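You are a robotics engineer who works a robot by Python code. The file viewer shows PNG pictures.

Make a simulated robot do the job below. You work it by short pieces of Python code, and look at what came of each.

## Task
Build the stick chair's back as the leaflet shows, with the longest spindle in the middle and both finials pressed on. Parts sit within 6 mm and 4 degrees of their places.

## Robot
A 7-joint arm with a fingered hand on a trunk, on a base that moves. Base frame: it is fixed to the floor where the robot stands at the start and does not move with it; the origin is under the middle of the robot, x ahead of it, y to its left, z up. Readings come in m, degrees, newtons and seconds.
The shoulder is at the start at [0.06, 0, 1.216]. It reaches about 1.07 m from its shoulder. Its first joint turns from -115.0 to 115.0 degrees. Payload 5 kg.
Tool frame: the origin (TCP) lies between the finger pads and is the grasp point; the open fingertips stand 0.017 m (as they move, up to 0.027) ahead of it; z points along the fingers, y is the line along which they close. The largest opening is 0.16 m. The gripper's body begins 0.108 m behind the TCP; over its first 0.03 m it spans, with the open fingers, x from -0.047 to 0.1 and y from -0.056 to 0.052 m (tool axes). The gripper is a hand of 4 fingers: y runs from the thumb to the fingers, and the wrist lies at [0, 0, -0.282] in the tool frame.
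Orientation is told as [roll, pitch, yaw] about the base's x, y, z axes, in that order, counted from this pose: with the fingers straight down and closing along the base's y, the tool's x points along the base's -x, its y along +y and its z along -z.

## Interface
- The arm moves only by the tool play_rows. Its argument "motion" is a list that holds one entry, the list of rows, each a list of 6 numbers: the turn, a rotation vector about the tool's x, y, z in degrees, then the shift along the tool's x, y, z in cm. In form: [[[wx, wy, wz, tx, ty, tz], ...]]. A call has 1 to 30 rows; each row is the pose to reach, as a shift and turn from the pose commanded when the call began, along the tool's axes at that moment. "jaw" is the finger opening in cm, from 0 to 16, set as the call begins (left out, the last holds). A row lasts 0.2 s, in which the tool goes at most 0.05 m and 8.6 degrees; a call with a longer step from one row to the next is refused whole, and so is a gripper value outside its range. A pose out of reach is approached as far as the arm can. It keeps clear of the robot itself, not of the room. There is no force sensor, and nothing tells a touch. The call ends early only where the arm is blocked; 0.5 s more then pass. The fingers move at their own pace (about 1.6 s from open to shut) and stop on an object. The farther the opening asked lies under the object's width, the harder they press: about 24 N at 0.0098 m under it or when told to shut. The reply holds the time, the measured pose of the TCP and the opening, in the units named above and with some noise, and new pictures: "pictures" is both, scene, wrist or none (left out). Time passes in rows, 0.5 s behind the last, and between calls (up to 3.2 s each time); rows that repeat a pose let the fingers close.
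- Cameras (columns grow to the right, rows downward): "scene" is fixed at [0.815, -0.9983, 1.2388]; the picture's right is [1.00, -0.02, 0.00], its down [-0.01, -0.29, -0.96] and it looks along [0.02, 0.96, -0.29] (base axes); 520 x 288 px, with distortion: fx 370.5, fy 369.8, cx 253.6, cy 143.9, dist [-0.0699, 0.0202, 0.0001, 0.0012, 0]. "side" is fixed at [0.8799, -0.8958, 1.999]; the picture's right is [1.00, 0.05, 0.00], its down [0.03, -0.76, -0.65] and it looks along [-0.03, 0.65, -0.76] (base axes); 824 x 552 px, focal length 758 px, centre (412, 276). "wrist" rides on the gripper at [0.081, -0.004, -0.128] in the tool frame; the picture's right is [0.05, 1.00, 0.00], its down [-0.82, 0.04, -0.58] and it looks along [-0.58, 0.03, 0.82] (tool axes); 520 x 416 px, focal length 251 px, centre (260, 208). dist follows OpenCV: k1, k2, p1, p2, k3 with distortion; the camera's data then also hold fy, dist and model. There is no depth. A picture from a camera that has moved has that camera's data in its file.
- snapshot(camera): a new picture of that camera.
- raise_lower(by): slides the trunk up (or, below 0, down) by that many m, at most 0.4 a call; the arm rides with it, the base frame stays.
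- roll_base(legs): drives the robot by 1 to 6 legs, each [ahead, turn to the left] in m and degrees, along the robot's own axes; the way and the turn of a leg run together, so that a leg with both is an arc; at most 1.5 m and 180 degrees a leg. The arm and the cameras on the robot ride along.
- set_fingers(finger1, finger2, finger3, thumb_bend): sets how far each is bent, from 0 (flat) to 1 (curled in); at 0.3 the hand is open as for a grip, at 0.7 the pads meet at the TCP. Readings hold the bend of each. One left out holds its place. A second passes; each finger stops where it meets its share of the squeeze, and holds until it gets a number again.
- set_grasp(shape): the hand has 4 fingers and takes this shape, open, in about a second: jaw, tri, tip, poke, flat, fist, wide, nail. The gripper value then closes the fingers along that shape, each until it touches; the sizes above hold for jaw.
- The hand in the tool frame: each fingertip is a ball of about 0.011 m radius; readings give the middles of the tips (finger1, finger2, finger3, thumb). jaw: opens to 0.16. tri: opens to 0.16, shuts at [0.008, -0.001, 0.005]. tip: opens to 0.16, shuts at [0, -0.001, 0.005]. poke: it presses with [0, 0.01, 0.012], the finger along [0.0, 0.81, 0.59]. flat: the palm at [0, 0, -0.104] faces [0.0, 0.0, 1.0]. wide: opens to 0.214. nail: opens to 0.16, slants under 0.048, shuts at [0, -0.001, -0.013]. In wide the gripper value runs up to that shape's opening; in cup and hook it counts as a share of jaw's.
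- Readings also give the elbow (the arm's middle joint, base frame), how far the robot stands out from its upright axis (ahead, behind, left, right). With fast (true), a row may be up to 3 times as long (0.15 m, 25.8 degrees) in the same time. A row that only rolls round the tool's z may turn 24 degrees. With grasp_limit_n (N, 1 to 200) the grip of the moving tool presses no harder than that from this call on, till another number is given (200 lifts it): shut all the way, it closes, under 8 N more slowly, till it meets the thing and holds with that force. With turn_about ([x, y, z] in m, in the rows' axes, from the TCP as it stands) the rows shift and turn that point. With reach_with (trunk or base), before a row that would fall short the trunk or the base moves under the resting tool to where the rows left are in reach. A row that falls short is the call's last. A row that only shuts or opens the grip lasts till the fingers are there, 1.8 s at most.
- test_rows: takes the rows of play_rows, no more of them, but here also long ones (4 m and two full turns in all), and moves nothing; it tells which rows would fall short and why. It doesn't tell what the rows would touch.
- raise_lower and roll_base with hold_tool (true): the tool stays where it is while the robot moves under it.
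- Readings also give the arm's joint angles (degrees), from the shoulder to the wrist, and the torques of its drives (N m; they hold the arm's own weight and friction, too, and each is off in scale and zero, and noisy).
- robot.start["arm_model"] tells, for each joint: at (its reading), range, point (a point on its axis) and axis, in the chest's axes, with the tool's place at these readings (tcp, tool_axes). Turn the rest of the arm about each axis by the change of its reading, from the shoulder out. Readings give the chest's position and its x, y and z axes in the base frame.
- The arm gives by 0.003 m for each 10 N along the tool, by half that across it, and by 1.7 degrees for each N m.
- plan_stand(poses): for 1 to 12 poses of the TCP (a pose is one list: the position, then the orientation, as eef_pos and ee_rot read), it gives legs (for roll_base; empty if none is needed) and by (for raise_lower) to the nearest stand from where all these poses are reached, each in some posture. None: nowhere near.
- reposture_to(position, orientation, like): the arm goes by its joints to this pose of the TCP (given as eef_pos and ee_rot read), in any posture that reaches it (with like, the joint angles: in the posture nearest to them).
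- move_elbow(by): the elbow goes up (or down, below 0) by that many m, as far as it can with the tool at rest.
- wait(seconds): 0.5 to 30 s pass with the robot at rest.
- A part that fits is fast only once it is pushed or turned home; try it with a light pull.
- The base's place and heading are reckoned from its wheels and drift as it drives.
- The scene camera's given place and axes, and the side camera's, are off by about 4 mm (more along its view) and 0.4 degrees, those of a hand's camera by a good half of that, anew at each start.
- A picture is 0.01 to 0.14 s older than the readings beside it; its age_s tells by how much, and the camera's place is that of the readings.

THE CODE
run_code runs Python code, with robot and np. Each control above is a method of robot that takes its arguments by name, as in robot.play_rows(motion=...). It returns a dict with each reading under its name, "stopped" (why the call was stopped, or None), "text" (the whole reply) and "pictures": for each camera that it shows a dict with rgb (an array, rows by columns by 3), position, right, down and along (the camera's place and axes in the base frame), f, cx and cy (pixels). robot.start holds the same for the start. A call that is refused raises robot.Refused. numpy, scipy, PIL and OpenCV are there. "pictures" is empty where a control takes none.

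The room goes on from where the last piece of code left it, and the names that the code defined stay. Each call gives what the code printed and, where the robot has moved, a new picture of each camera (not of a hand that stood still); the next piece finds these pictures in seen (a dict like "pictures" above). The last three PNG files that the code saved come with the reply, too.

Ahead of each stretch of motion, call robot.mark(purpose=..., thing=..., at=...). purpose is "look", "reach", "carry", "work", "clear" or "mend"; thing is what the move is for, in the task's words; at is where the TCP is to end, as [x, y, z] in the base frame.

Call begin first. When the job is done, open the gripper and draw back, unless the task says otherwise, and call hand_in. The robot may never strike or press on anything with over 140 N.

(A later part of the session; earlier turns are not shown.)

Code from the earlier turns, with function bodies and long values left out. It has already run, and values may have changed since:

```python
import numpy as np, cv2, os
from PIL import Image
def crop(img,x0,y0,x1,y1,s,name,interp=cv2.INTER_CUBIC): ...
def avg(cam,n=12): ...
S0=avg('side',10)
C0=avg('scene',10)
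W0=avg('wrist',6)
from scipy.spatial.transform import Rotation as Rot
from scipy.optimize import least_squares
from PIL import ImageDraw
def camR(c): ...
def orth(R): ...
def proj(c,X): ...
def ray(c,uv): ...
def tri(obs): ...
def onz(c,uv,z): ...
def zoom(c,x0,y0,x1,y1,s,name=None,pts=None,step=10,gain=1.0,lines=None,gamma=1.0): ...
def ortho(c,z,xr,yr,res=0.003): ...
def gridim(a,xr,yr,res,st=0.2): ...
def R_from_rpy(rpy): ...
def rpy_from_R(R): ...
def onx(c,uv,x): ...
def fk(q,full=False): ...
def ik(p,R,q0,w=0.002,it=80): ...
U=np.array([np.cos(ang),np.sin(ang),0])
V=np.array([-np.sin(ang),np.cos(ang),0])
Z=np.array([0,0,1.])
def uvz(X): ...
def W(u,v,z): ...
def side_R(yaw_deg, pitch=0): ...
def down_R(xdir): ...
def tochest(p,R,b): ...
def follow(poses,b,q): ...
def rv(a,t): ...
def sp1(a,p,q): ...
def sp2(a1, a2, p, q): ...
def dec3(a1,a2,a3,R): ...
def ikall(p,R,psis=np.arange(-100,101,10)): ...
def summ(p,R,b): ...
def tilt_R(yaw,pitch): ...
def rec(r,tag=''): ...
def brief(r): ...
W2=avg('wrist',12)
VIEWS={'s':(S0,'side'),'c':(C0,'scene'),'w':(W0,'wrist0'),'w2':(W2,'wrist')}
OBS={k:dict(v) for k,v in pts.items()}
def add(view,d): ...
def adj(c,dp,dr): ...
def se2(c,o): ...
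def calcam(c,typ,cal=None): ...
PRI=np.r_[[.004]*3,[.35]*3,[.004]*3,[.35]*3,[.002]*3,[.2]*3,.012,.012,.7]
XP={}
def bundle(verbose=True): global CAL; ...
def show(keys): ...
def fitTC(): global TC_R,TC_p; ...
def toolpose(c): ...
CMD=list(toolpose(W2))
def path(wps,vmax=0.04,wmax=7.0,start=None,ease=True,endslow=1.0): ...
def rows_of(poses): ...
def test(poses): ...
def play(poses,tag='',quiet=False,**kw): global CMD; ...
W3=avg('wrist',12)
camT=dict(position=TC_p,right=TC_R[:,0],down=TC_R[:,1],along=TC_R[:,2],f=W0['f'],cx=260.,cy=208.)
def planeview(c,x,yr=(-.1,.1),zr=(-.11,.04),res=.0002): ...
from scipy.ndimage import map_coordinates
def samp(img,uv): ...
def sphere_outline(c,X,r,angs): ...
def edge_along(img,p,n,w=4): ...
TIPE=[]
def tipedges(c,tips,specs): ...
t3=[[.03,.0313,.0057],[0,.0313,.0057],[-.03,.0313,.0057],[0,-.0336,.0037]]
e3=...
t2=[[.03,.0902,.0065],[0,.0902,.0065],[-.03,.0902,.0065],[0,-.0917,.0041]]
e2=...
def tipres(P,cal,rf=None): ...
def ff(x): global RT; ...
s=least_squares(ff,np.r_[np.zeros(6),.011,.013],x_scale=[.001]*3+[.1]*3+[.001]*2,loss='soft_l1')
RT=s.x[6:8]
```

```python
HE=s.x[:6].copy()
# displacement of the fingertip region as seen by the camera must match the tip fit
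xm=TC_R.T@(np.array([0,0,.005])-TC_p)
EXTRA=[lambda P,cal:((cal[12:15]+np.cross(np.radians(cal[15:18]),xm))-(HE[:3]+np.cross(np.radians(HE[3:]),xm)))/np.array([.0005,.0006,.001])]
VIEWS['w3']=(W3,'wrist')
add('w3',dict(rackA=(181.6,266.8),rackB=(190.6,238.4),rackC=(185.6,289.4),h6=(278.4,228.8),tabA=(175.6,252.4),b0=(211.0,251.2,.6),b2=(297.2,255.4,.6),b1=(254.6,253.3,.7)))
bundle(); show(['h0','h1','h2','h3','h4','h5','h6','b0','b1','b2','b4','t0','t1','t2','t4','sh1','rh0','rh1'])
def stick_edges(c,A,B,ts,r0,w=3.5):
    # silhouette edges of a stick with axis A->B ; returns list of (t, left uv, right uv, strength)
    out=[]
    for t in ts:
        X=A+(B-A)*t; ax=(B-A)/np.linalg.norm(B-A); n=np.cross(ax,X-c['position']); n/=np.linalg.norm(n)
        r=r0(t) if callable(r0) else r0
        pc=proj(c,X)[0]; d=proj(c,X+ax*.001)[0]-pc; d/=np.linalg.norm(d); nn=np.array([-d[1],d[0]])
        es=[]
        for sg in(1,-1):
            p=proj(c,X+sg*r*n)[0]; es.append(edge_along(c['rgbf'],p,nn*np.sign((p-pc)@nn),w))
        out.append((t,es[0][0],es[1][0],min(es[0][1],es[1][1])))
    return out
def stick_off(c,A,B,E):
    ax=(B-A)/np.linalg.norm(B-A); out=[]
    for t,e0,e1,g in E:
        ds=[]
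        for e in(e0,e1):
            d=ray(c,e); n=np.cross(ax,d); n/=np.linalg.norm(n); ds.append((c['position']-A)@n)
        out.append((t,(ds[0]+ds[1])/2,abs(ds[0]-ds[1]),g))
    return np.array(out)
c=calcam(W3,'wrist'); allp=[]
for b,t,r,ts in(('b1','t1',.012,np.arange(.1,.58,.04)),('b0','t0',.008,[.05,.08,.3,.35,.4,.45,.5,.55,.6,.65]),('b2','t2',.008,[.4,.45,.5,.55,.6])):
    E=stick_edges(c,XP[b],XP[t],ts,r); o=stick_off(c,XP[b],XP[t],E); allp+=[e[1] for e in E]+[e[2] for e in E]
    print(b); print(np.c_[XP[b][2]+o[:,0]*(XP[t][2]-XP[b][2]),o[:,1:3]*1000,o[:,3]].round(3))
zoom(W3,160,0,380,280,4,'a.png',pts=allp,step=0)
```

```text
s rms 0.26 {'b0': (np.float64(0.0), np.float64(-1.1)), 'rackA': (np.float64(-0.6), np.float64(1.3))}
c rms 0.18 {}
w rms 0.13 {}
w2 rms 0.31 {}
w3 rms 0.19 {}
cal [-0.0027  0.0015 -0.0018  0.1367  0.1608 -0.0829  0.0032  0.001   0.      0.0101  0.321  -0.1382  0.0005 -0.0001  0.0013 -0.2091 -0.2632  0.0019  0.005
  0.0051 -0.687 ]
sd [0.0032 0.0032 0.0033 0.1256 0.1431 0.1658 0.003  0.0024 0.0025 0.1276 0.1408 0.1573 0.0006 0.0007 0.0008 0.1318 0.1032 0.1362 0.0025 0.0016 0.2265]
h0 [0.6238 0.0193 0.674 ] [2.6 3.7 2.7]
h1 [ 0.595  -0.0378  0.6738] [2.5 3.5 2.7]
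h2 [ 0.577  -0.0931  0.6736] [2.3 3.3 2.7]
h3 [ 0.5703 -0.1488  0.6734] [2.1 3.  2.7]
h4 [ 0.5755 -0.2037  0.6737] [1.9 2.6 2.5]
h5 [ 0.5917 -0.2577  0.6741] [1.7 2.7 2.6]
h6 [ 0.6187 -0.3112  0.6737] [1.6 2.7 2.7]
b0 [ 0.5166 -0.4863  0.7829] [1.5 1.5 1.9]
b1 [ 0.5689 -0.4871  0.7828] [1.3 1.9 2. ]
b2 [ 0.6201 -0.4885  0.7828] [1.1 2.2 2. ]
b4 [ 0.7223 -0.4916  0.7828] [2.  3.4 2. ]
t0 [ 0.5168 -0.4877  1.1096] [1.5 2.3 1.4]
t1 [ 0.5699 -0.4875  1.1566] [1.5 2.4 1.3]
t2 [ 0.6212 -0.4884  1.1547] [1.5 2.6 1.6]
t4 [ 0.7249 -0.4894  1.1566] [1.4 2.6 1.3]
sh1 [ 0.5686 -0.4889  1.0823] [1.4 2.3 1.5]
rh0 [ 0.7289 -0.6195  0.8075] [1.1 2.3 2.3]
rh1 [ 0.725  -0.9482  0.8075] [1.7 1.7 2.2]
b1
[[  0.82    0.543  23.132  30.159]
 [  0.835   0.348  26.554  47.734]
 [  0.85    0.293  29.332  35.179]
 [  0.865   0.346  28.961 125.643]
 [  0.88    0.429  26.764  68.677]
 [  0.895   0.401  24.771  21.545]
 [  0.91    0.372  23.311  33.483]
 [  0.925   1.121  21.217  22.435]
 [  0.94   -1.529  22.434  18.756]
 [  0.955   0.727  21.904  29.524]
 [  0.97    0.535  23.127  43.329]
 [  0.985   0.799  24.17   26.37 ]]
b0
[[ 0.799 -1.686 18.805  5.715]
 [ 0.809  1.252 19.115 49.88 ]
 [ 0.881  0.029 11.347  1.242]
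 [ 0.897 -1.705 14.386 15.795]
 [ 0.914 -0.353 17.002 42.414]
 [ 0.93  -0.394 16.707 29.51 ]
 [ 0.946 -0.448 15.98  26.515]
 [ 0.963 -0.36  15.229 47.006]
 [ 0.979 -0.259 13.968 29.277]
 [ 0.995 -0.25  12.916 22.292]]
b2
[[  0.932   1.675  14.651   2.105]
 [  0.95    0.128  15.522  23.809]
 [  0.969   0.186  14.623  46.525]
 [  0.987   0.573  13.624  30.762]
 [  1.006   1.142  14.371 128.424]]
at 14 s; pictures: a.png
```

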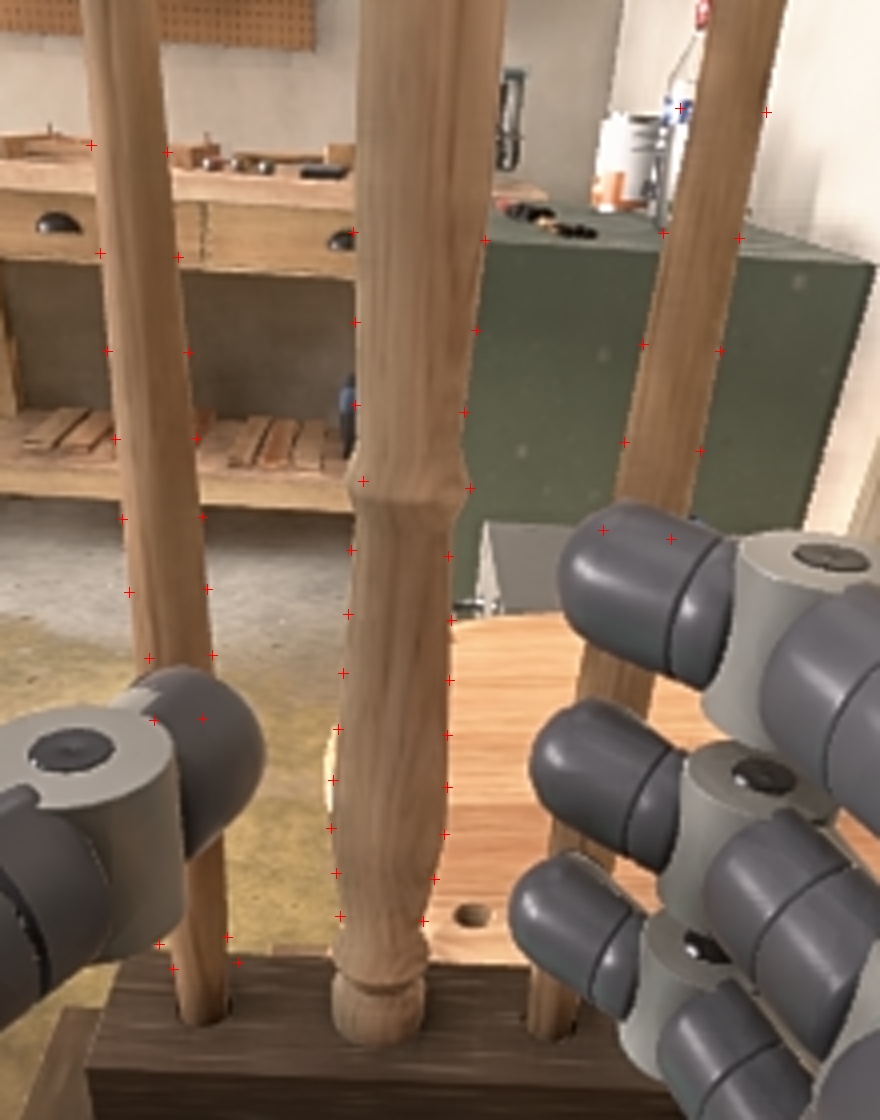

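```python
def grasp_pose(u,v,z,yaw,zs=.005):
    R=side_R(yaw); return W(u,v,z)-R[:,2]*zs,R
g=grasp_pose(.5688,-.4875,.922,87.5); g=(g[0]-W(-.0002,.0007,0),g[1])
r=play(path([(g[0]-g[1][:,2]*.04,g[1]),g],vmax=.02),'in1',jaw=2.95)
W4=avg('wrist',8); S4=avg('side',4)
c=calcam(W4,'wrist'); allp=[]
for b,t,rr,ts in(('b1','t1',.012,np.arange(.06,.65,.04)),):
    E=stick_edges(c,XP[b],XP[t],ts,rr); o=stick_off(c,XP[b],XP[t],E); allp+=[e[1] for e in E]+[e[2] for e in E]
    print(b); print(np.c_[XP[b][2]+o[:,0]*(XP[t][2]-XP[b][2]),o[:,1:3]*1000,o[:,3]].round(3))
zoom(W4,100,0,420,380,3.2,'a.png',pts=allp,step=20)
```

```text
stopped None t 15.3 pos [0.7518, 0.0348, 0.9209] uvz [ 0.5693 -0.4923  0.9209] rot [126.1, 89.9, 77.1] open 0.03 
 q [51.8, 81.7, 31.9, 86.1, 11.2, 93.4, -85.9] tq [-0.37, -29.62, 7.49, -1.77, 1.17, 1.87, -0.33] 
 tips [[0.0303, 0.0245, 0.0065], [0.0003, 0.0256, 0.0059], [-0.03, 0.0248, 0.006], [-0.0001, -0.0267, 0.0031]] chest [0.3666, -0.3773, 1.217] base [0.3667, -0.3781, 44.2]
 err uvz mm [-0.69  1.42 -1.1 ] rot uvz deg [0.15 0.1  0.14] 
b1
[[  0.805   0.458  28.096  35.192]
 [  0.82    0.812  23.711  50.885]
 [  0.835   0.604  27.288  33.855]
 [  0.85    0.041  28.323  12.934]
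 [  0.865  -0.036  27.269  21.089]
 [  0.88    0.737  26.423  58.313]
 [  0.895   0.893  25.341 150.844]
 [  0.91    0.856  23.059 145.24 ]
 [  0.925   0.756  21.828  68.029]
 [  0.94   -0.078  24.204  15.42 ]
 [  0.955   0.769  22.336   9.116]
 [  0.97    0.928  23.377  25.726]
 [  0.985   0.914  24.637  60.691]
 [  1.      0.839  24.475  35.751]
 [  1.015   1.061  23.792  36.562]]
at 15 s; pictures: scene, wrist, side, a.png
```

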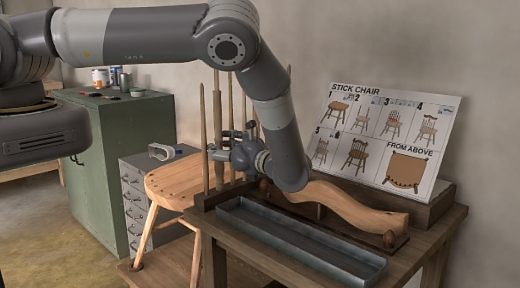

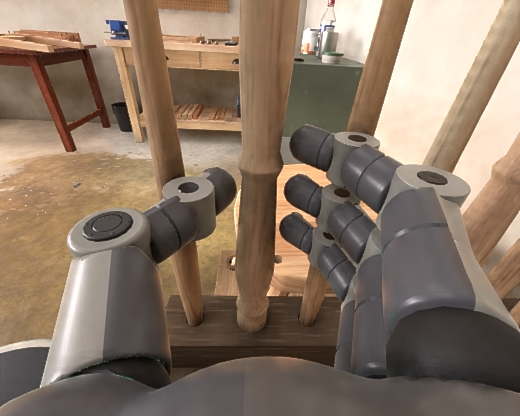

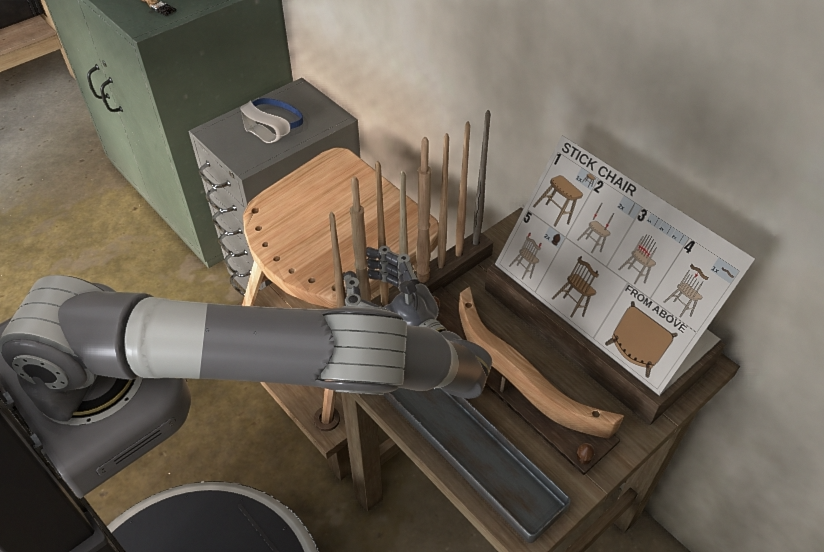

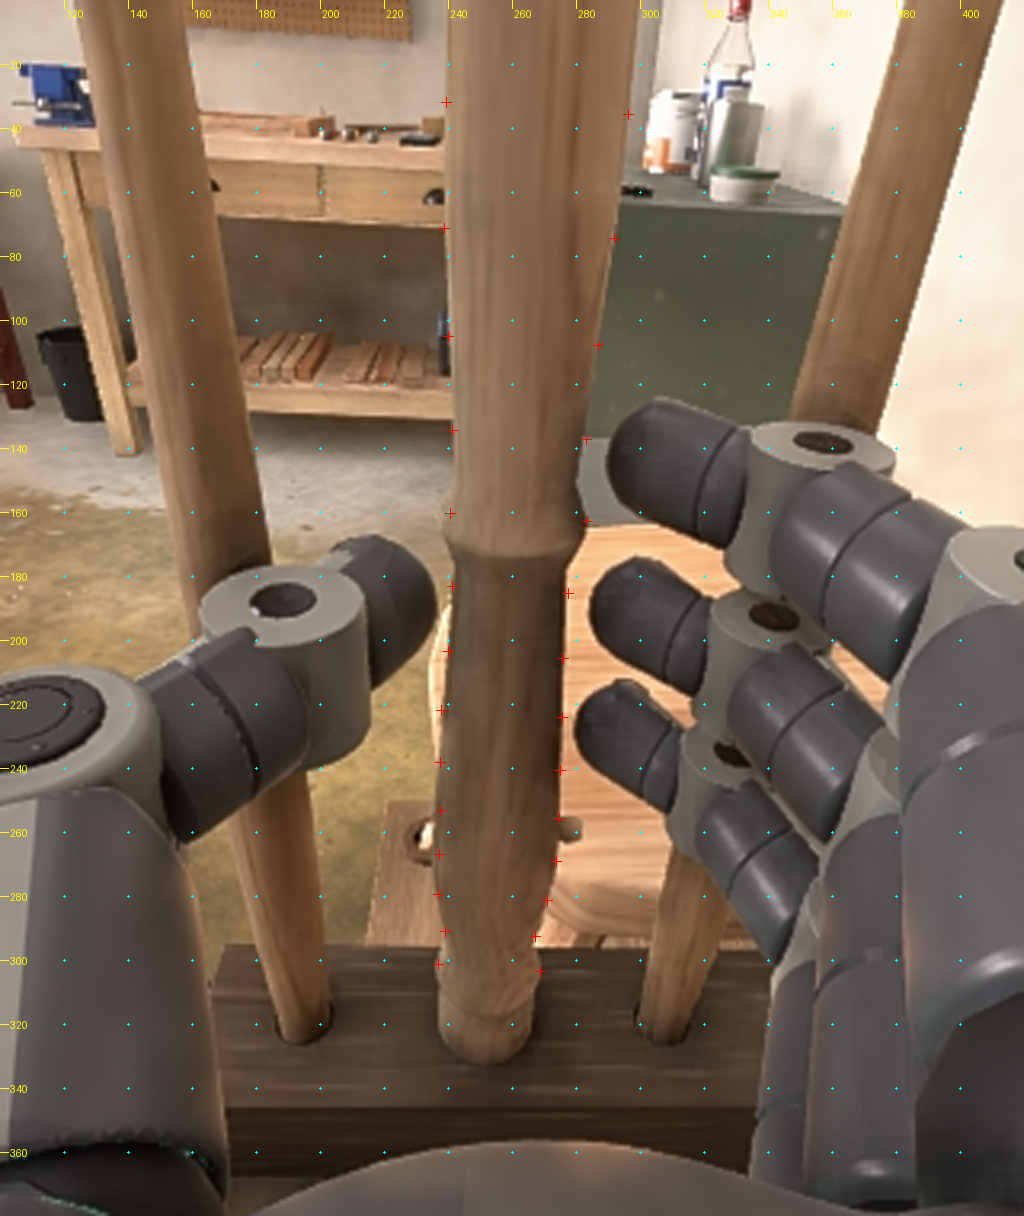

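```python
VIEWS['w4']=(W4,'wrist')
add('w4',dict(b0=(194.9,318.3,.6),b1=(251.8,321.0,.8),h6=(277.0,259.0,.7)))
bundle(False); show(['h0','h6','b0','b1','t1'])
print(uvz(toolpose(W4)[0]))
r=play([tuple(CMD)],'close1',jaw=0); print(r['bend'])
W5=avg('wrist',8); S5=avg('side',4)
a=zoom(S0,320,130,420,240,6,step=10); b=zoom(S4,320,130,420,240,6,step=10); cc=zoom(S5,320,130,420,240,6,step=10)
def hcat(ims,name):
    im=Image.new('RGB',(sum(i.width for i in ims),max(i.height for i in ims))); x=0
    for i in ims: im.paste(i,(x,0)); x+=i.width
    im.save(name)
hcat([a,b,cc],'a.png')
```

```text
h0 [0.623  0.0147 0.6764] [2.4 3.5 2.6]
h6 [ 0.6178 -0.3148  0.6762] [1.4 2.5 2.5]
b0 [ 0.5165 -0.4894  0.7853] [1.1 1.  1.6]
b1 [ 0.5681 -0.4914  0.7854] [1.  1.4 1.7]
t1 [ 0.5701 -0.4895  1.157 ] [1.4 2.4 1.3]
[ 0.5681 -0.4918  0.9209]
stopped None t 16.6 pos [0.7519, 0.0344, 0.921] uvz [ 0.5691 -0.4926  0.921 ] rot [166.9, 89.9, 118.1] open 0.0217 
 q [51.9, 81.7, 31.9, 86.2, 11.2, 93.5, -85.9] tq [-0.62, -28.78, 7.5, -2.06, 1.14, 1.92, -0.35] 
 tips [[0.0304, 0.0208, 0.0061], [0.0, 0.0212, 0.0057], [-0.0302, 0.022, 0.0056], [-0.0003, -0.0218, 0.0023]] chest [0.3666, -0.3774, 1.217] base [0.3667, -0.3781, 44.2]
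 err uvz mm [-0.8   1.15 -0.98] rot uvz deg [0.16 0.15 0.1 ] 
[0.65, 0.65, 0.65, 0.65]
at 17 s; pictures: scene, wrist, side, a.png
```

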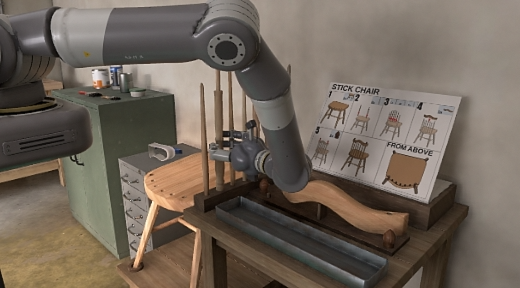

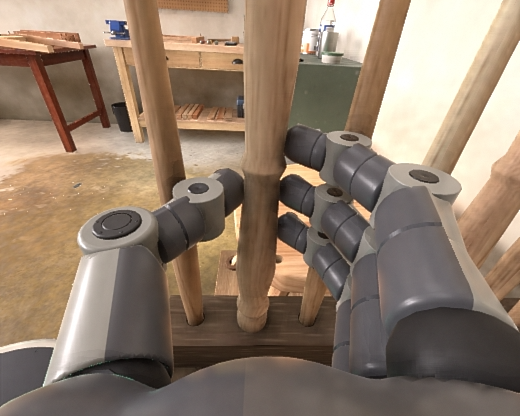

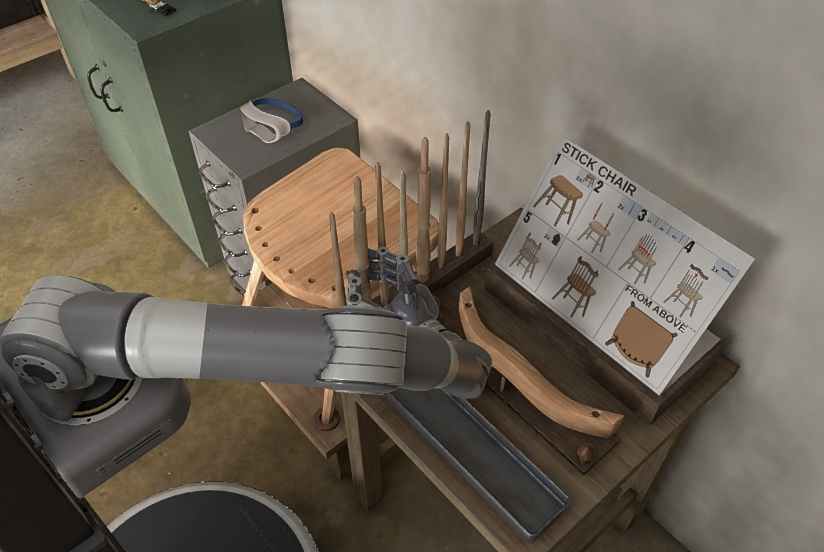

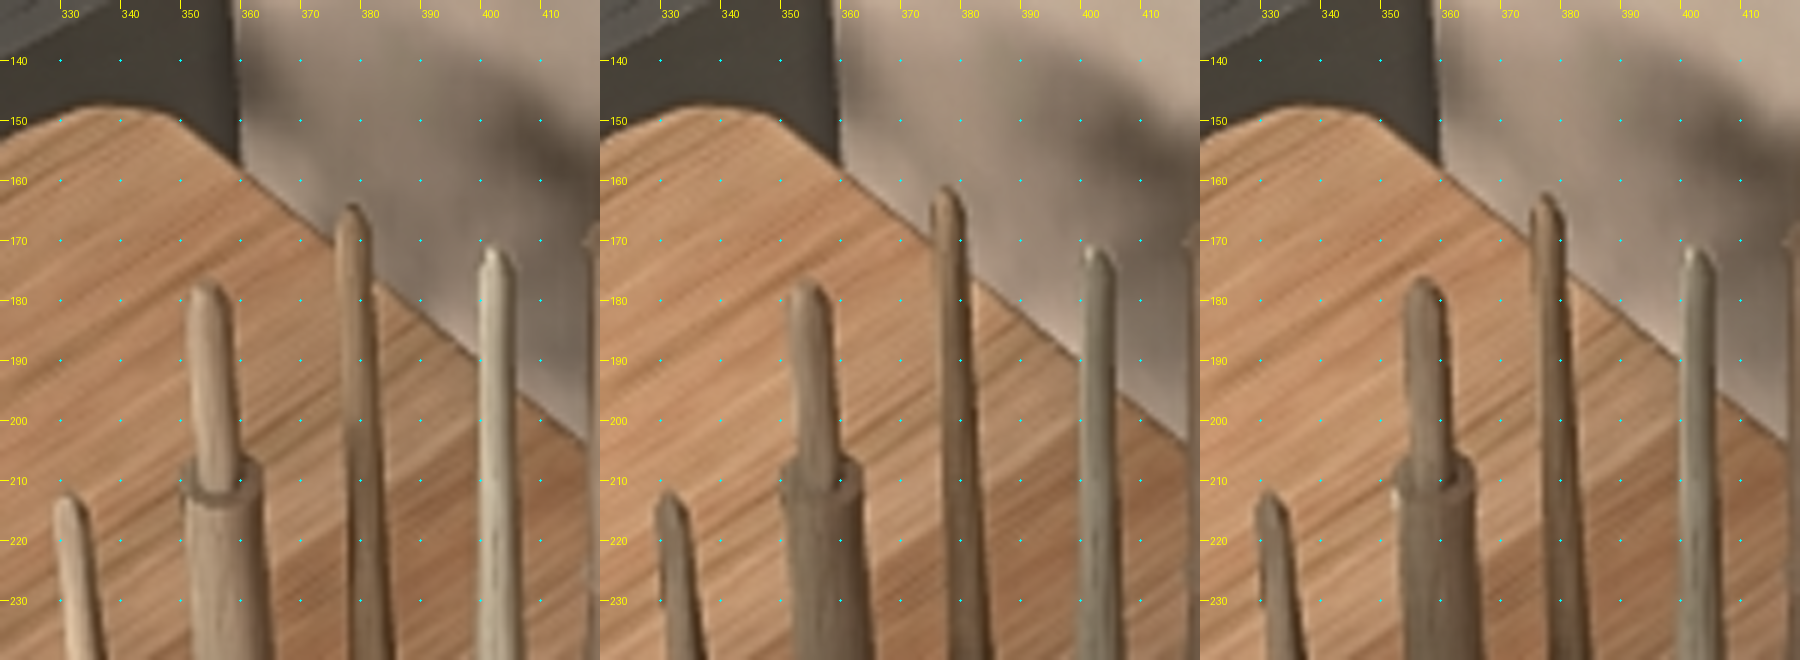

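```python
robot.mark(purpose='carry',thing='first post',at=W(.62,.012,.82).round(3).tolist())
r=play(path([(CMD[0]+Z*.06,CMD[1])],vmax=.015),'lift1')
W6=avg('wrist',8); S6=avg('side',4); C6=avg('scene',4)
zoom(W6,100,0,420,380,3.2,'a.png',step=20)
hcat([zoom(S6,320,110,420,340,4.5,step=10),zoom(C6,190,30,250,210,6,step=10)],'b.png')
```

```text
stopped None t 18.1 pos [0.7506, 0.0338, 0.9833] uvz [ 0.5677 -0.4922  0.9833] rot [49.3, 89.9, 0.3] open 0.0217 
 q [53.7, 74.0, 33.9, 92.4, 13.6, 93.1, -83.6] tq [-0.74, -28.41, 8.29, -2.87, 1.25, 2.33, -0.35] 
 tips [[0.0304, 0.0208, 0.0061], [-0.0005, 0.0216, 0.0051], [-0.0302, 0.022, 0.0056], [-0.0003, -0.0218, 0.0023]] chest [0.3666, -0.3773, 1.217] base [0.3667, -0.3781, 44.2]
 err uvz mm [-0.33  1.05  0.75] rot uvz deg [-0.1   0.07 -0.01]
at 18 s; pictures: scene, wrist, side, a.png, b.png
```

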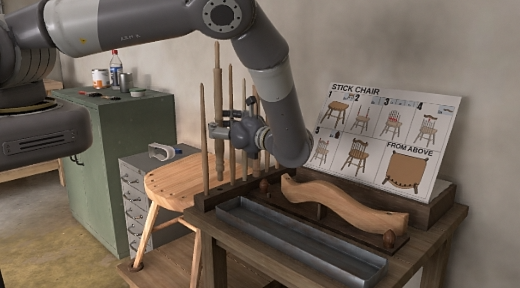

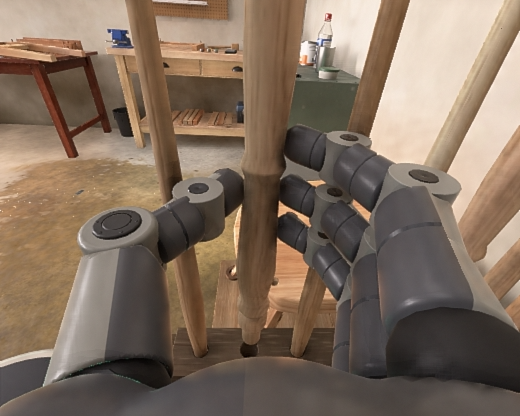

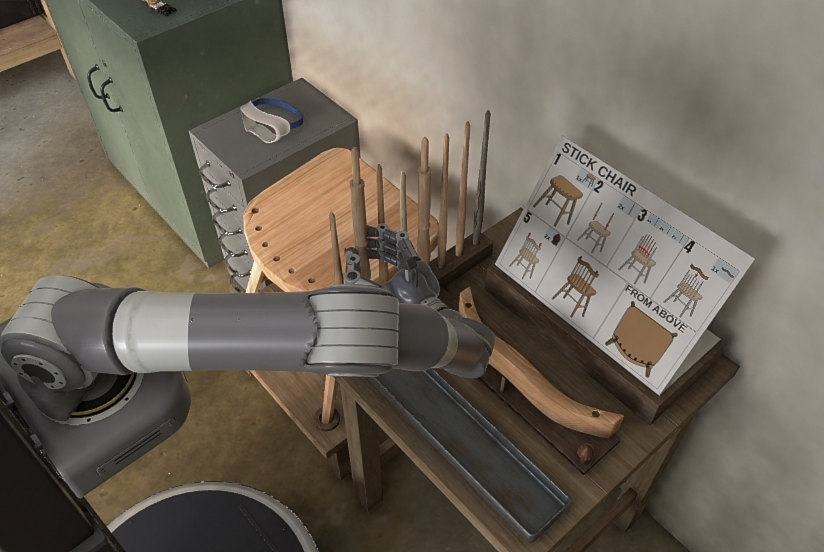

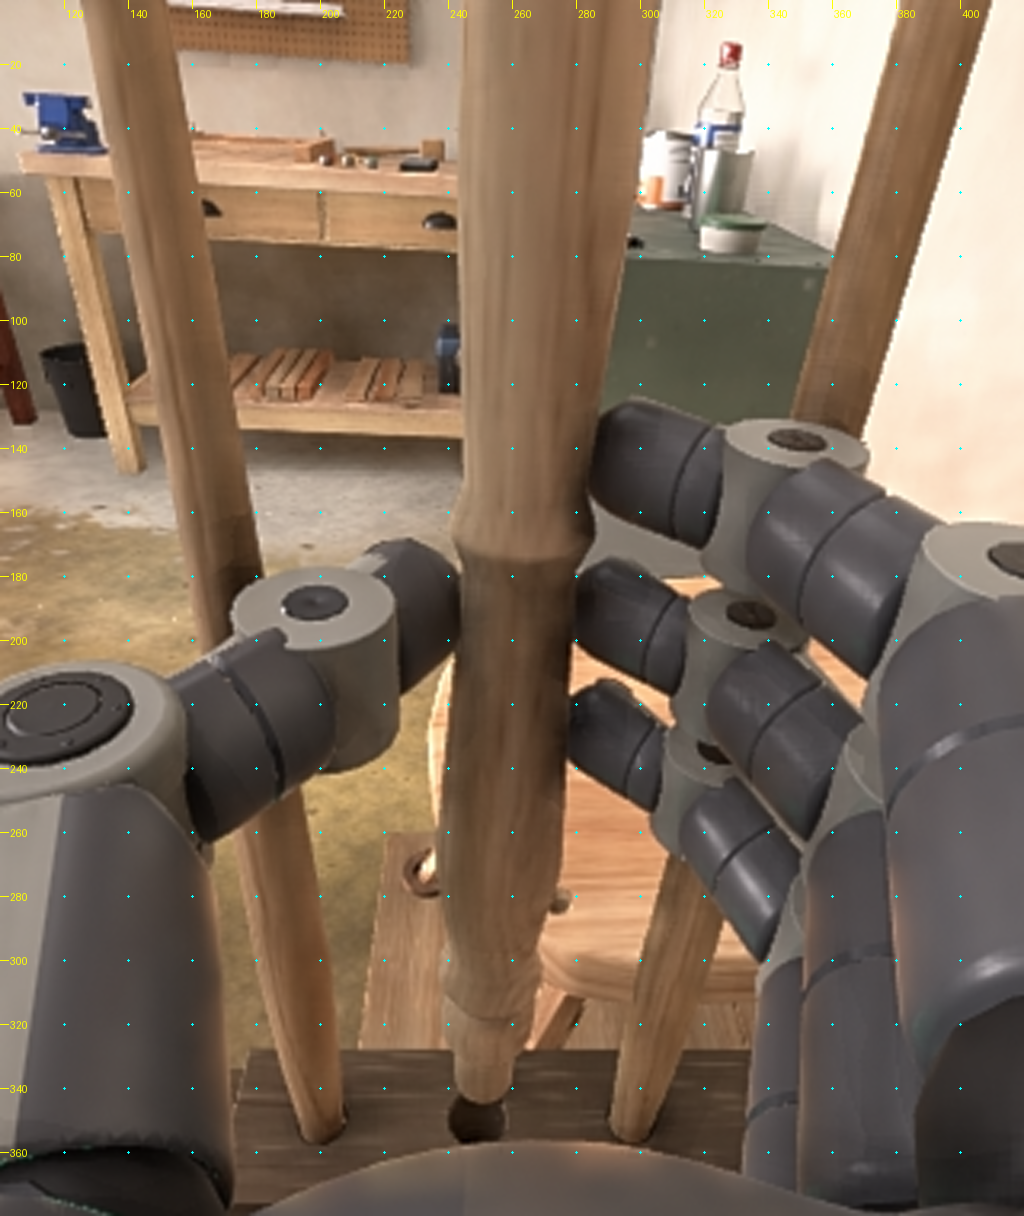

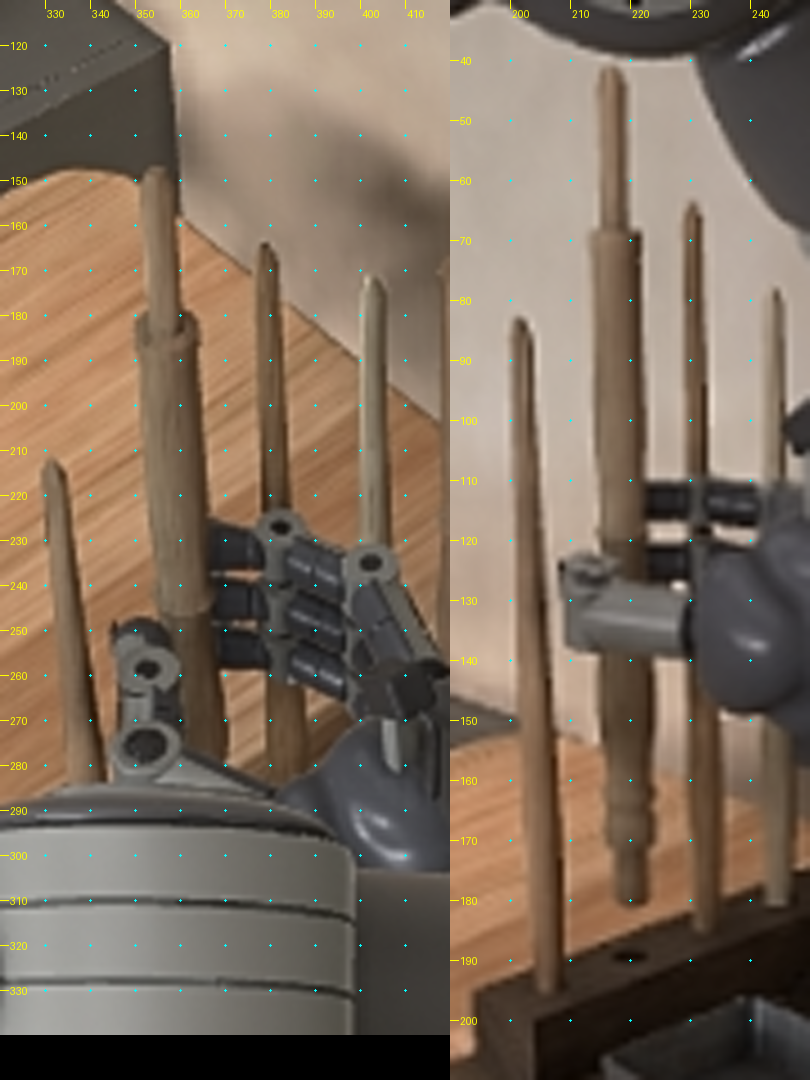

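```python
def fit_ellipse_center(c,X,r,angs,w=3,normal=Z):
    # edge points of a horizontal circle near X; returns them
    a=U;b=V; E=[]
    ce=proj(c,X)[0]
    for t in np.radians(angs):
        p=proj(c,X+r*(np.cos(t)*a+np.sin(t)*b))[0]; q=proj(c,X+r*(np.cos(t+.01)*a+np.sin(t+.01)*b))[0]-p
        n=np.array([q[1],-q[0]]); n/=np.linalg.norm(n); n*=np.sign(n@(p-ce)); E.append(edge_along(c['rgbf'],p,n,w)[0])
    return np.array(E)
def circ_on_z(c,E,z,r=None):
    Pn=np.array([onz(c,e,z) for e in E])[:,:2]
    f=lambda x:np.linalg.norm(Pn-x[:2],axis=1)-(x[2] if r is None else r)
    s=least_squares(f,np.r_[Pn.mean(0),.009],loss='soft_l1',f_scale=.0004); return np.r_[s.x[:2],z],(s.x[2] if r is None else r),np.abs(s.fun).mean()
c=calcam(W6,'wrist')
X=onz(c,(249.2,350),.785)
E=fit_ellipse_center(c,X,.009,np.arange(160,381,15)); Xh,rh,e=circ_on_z(c,E,.785); print(uvz(Xh),rh,e,proj(c,Xh))
zoom(W6,225,290,280,365,12,'a.png',pts=E,gamma=.7)
zoom(C6,205,155,240,200,16,'b.png',gamma=.7,step=5)
zoom(S6,340,140,375,195,14,'c.png',gamma=.8,step=5)
```

```text
[ 0.5672 -0.4888  0.785 ] 0.00952368770681742 0.0004279125458342195 [[249.016  348.6931]]
at 18 s; pictures: a.png, b.png, c.png
```

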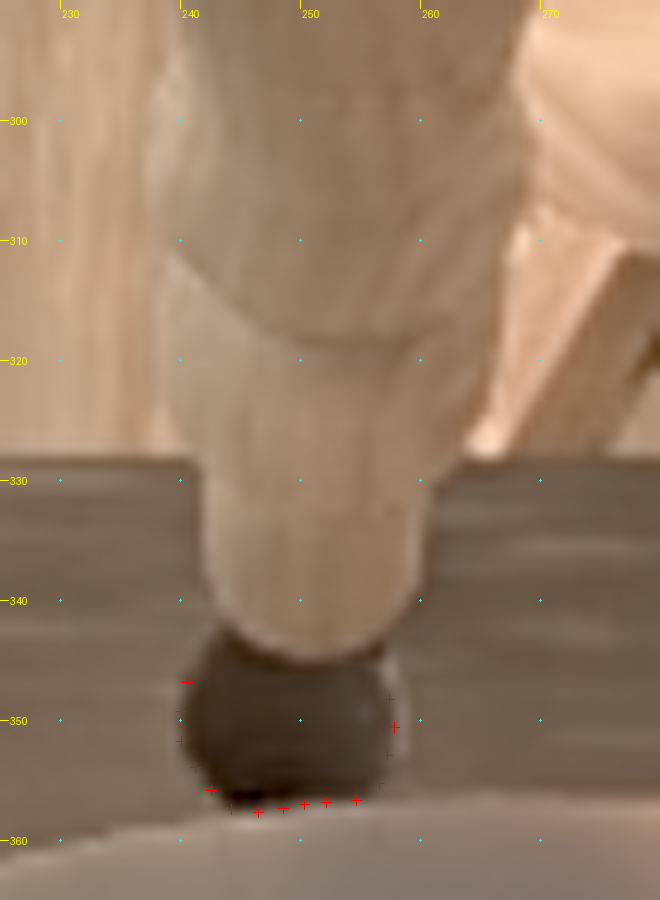

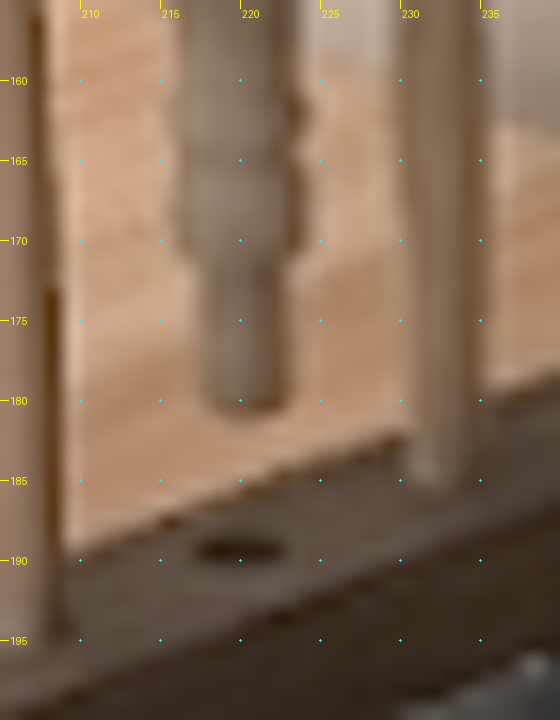

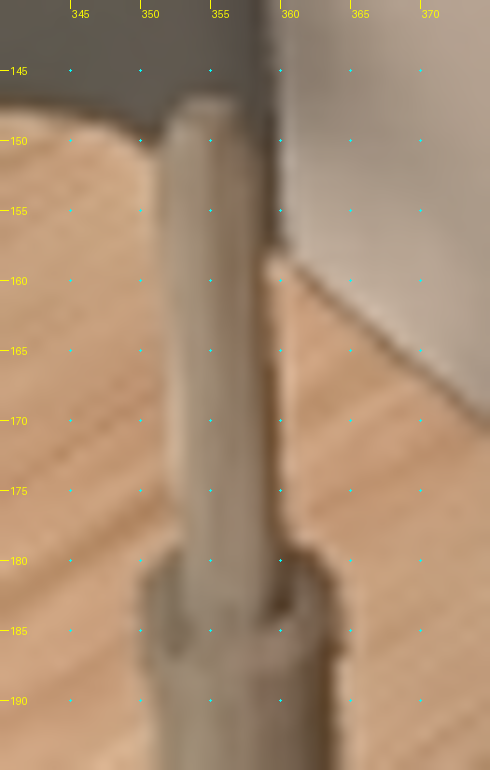

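```python
VIEWS['w6']=(W6,'wrist')
add('w6',dict(b1=(249.3,350.2,.6))); OBS['b1']['c']=(220.0,189.4,.3)
bundle(False); show(['h0','h6','b0','b1','t1'])
def CS(): return calcam(S0,'side')
def CC(): return calcam(C0,'scene')
def CW(c): return calcam(c,'wrist')
top,res=tri([(CS(),np.array((354.8,146.8))),(CC(),np.array((217.0,41.0)))]); print(uvz(top),res)
bot,res=tri([(CW(W6),np.array((250.7,336.8))),(CC(),np.array((220.1,180.4)))]); print(uvz(bot),res)
p6,R6=toolpose(W6); print('tool',R6.T@(top-p6),R6.T@(bot-p6),np.linalg.norm(top-bot))
c=CW(W6); E=stick_edges(c,bot,top,np.r_[.02,.04,np.arange(.12,.68,.04)],lambda t:.009 if t<.07 else .012); o=stick_off(c,bot,top,E); print(np.c_[o[:,0]*.405,o[:,1:3]*1000,o[:,3]].round(3))
Rh=side_R(35)
hov=(XP['h0']+Z*(.168+.02),Rh)
wp=[(W(.565,-.535,.985),side_R(86)),(W(.50,-.545,.985),side_R(80)),(W(.437,-.49,.98),side_R(70)),(W(.44,-.36,.95),side_R(60)),(W(.52,-.15,.90),side_R(45)),hov]
pp=path(wp); print(len(pp)); test(pp)
for p,R in pp: print(uvz(p),np.degrees(np.arctan2(R[:,2]@V,R[:,2]@U)).round(1))
```

```text
h0 [0.6229 0.0151 0.676 ] [2.3 3.4 2.5]
h6 [ 0.618  -0.3144  0.6758] [1.3 2.3 2.4]
b0 [ 0.5165 -0.4893  0.7849] [1.  1.  1.5]
b1 [ 0.5679 -0.4905  0.7847] [0.8 1.1 1.4]
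t1 [ 0.5701 -0.4893  1.1569] [1.3 2.3 1.3]
[ 0.5748 -0.4898  1.2177] [array([-0.03, -0.  ]), array([0.05, 0.  ])]
[ 0.5683 -0.491   0.814 ] [array([0.01, 0.01]), array([-0.06, -0.02])]
tool [0.235  0.006  0.0022] [-0.1688 -0.      0.0014] 0.4038185454886936
[[  0.008  -0.024  17.786  44.683]
 [  0.016   0.266  21.829  28.083]
 [  0.049  -0.115  25.612  15.255]
 [  0.065  -0.565  23.443  35.053]
 [  0.081   0.723  26.473  20.939]
 [  0.097   0.029  28.274  23.659]
 [  0.113   0.27   27.348  31.946]
 [  0.13    0.731  26.269 100.658]
 [  0.146   0.91   24.966  25.082]
 [  0.162   0.888  22.332  22.586]
 [  0.178   0.306  24.714  11.169]
 [  0.194   0.219  21.563  21.892]
 [  0.211   0.283  25.102  11.633]
 [  0.227   1.378  23.866  24.831]
 [  0.243   0.182  21.942  11.43 ]
 [  0.259   0.12   21.845  12.262]
 [  0.275  -0.398  24.289   5.201]]
21
every row is in reach
fingertips at the last pose, as now bent (base frame): [[0.463, 0.441, 0.894], [0.463, 0.44, 0.864], [0.464, 0.441, 0.834], [0.421, 0.447, 0.864]]
[ 0.5683 -0.5109  0.9834] 87.2
[ 0.557  -0.5389  0.985 ] 85.0
[ 0.518  -0.5443  0.985 ] 81.8
[ 0.4795 -0.5392  0.9846] 77.5
[ 0.4488 -0.5149  0.9825] 73.3
[ 0.437  -0.4788  0.9784] 68.8
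[ 0.4376 -0.4403  0.9702] 65.5
[ 0.4385 -0.402   0.9606] 62.9
[ 0.4398 -0.3638  0.9509] 60.3
[ 0.4444 -0.3257  0.9419] 57.5
[ 0.4547 -0.2887  0.933 ] 54.7
[ 0.469  -0.253   0.9243] 52.1
[ 0.4856 -0.2182  0.916 ] 49.6
[ 0.5031 -0.1838  0.9078] 47.3
[ 0.5204 -0.1492  0.8998] 44.9
[ 0.5381 -0.1148  0.8921] 42.7
[ 0.5574 -0.0812  0.8846] 40.6
[ 0.5781 -0.0484  0.8775] 38.6
[ 0.6    -0.0163  0.8706] 36.8
[0.6159 0.0057 0.866 ] 35.5
[0.6229 0.0151 0.864 ] 35.0
at 18 s; pictures: scene, wrist, side
```

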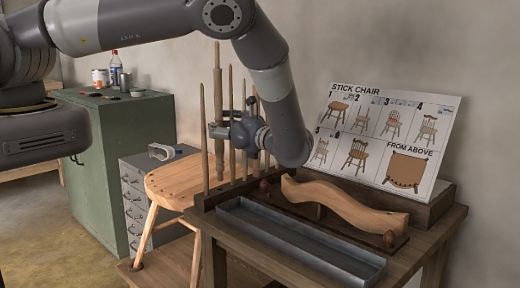

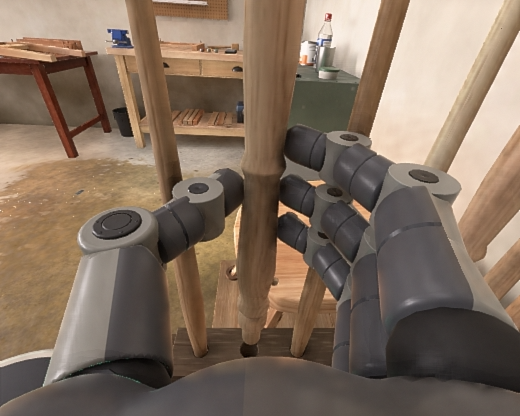

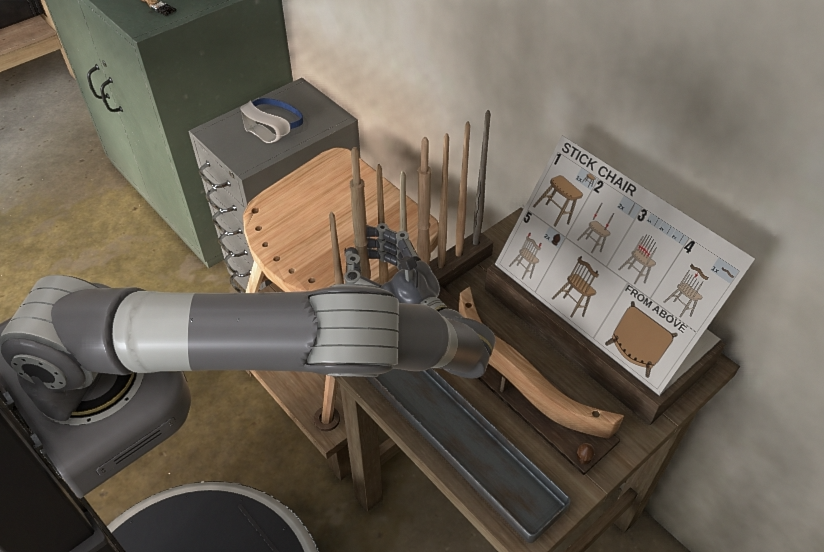

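```python
def camat(p,R):
    Rc=R@TC_R; return CW(dict(position=p+R@TC_p,right=Rc[:,0],down=Rc[:,1],along=Rc[:,2],f=W0['f'],cx=260.,cy=208.))
def upright(botT,topT,yaw):
    # tool orientation that makes the held stick vertical
    R=side_R(yaw); a=R@(topT-botT); a/=np.linalg.norm(a); w=np.cross(a,Z)
    return Rot.from_rotvec(w/np.linalg.norm(w)*np.arcsin(np.linalg.norm(w))).as_matrix()@R
botT=R6.T@(bot-p6); topT=R6.T@(top-p6); topT[1]-=.0004
Rh=upright(botT,topT,35); hov=(XP['h0']+Z*.015-Rh@botT,Rh)
H=np.array([XP['h%d'%i] for i in range(7)])
for p,R in pp[11:]: print(uvz(p).round(3),proj(camat(p,R),H).round(0).astype(int).tolist())
```

```text
[ 0.469 -0.253  0.924] [[235, 214], [238, 234], [247, 254], [263, 277], [288, 299], [323, 320], [367, 340]]
[ 0.486 -0.218  0.916] [[231, 222], [236, 244], [247, 268], [266, 293], [295, 318], [334, 341], [384, 362]]
[ 0.503 -0.184  0.908] [[229, 232], [235, 257], [249, 284], [271, 312], [305, 340], [350, 366], [407, 389]]
[ 0.52  -0.149  0.9  ] [[228, 244], [237, 272], [253, 303], [281, 336], [320, 368], [373, 397], [437, 422]]
[ 0.538 -0.115  0.892] [[229, 257], [241, 290], [261, 325], [294, 364], [341, 401], [403, 435], [477, 462]]
[ 0.557 -0.081  0.885] [[231, 273], [246, 311], [272, 354], [312, 400], [369, 444], [443, 484], [529, 514]]
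[ 0.578 -0.048  0.877] [[235, 293], [255, 338], [287, 390], [337, 446], [408, 501], [497, 549], [599, 583]]
[ 0.6   -0.016  0.871] [[241, 317], [266, 372], [307, 437], [371, 509], [461, 580], [574, 641], [698, 680]]
[0.616 0.006 0.866] [[247, 338], [277, 402], [327, 479], [404, 567], [513, 655], [649, 730], [795, 774]]
[0.623 0.015 0.864] [[250, 348], [283, 417], [337, 500], [422, 597], [541, 695], [689, 777], [847, 825]]
at 18 s; pictures: none, as the robot has not moved
```

```python
wp=[(W(.566,-.535,.985),side_R(86)),(W(.50,-.547,.985),side_R(80)),(W(.435,-.49,.98),side_R(70)),(W(.44,-.36,.95),side_R(60)),(W(.53,-.14,.90),side_R(45)),hov]
pp=path(wp,vmax=.035); print(len(pp))
r=play(pp,'carry1')
W7=avg('wrist',10); S7=avg('side',4); C7=avg('scene',4)
zoom(W7,215,280,300,365,12,'a.png',gamma=1.,pts=proj(CW(W7),H))
hcat([zoom(S7,215,20,300,250,5,step=10),zoom(C7,125,50,185,200,7,step=10)],'b.png')
```

```text
24
stopped None t 25.2 pos [0.4396, 0.4394, 0.8596] uvz [0.6213 0.0161 0.8596] rot [117.2, 89.4, 16.1] open 0.0216 
 q [-20.3, 90.0, 33.4, 88.3, 138.4, 96.8, -152.0] tq [-0.33, -32.13, 7.38, -2.86, -1.17, 1.06, -0.29] 
 tips [[0.0296, 0.02, 0.0053], [0.0001, 0.0202, 0.0049], [-0.03, 0.0208, 0.0063], [-0.0003, -0.0218, 0.0023]] chest [0.3661, -0.3759, 1.2189] base [0.3667, -0.3781, 44.2]
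 err uvz mm [ 0.1   1.29 -0.69] rot uvz deg [0.47 0.02 0.4 ]
at 25 s; pictures: scene, wrist, side, a.png, b.png
```

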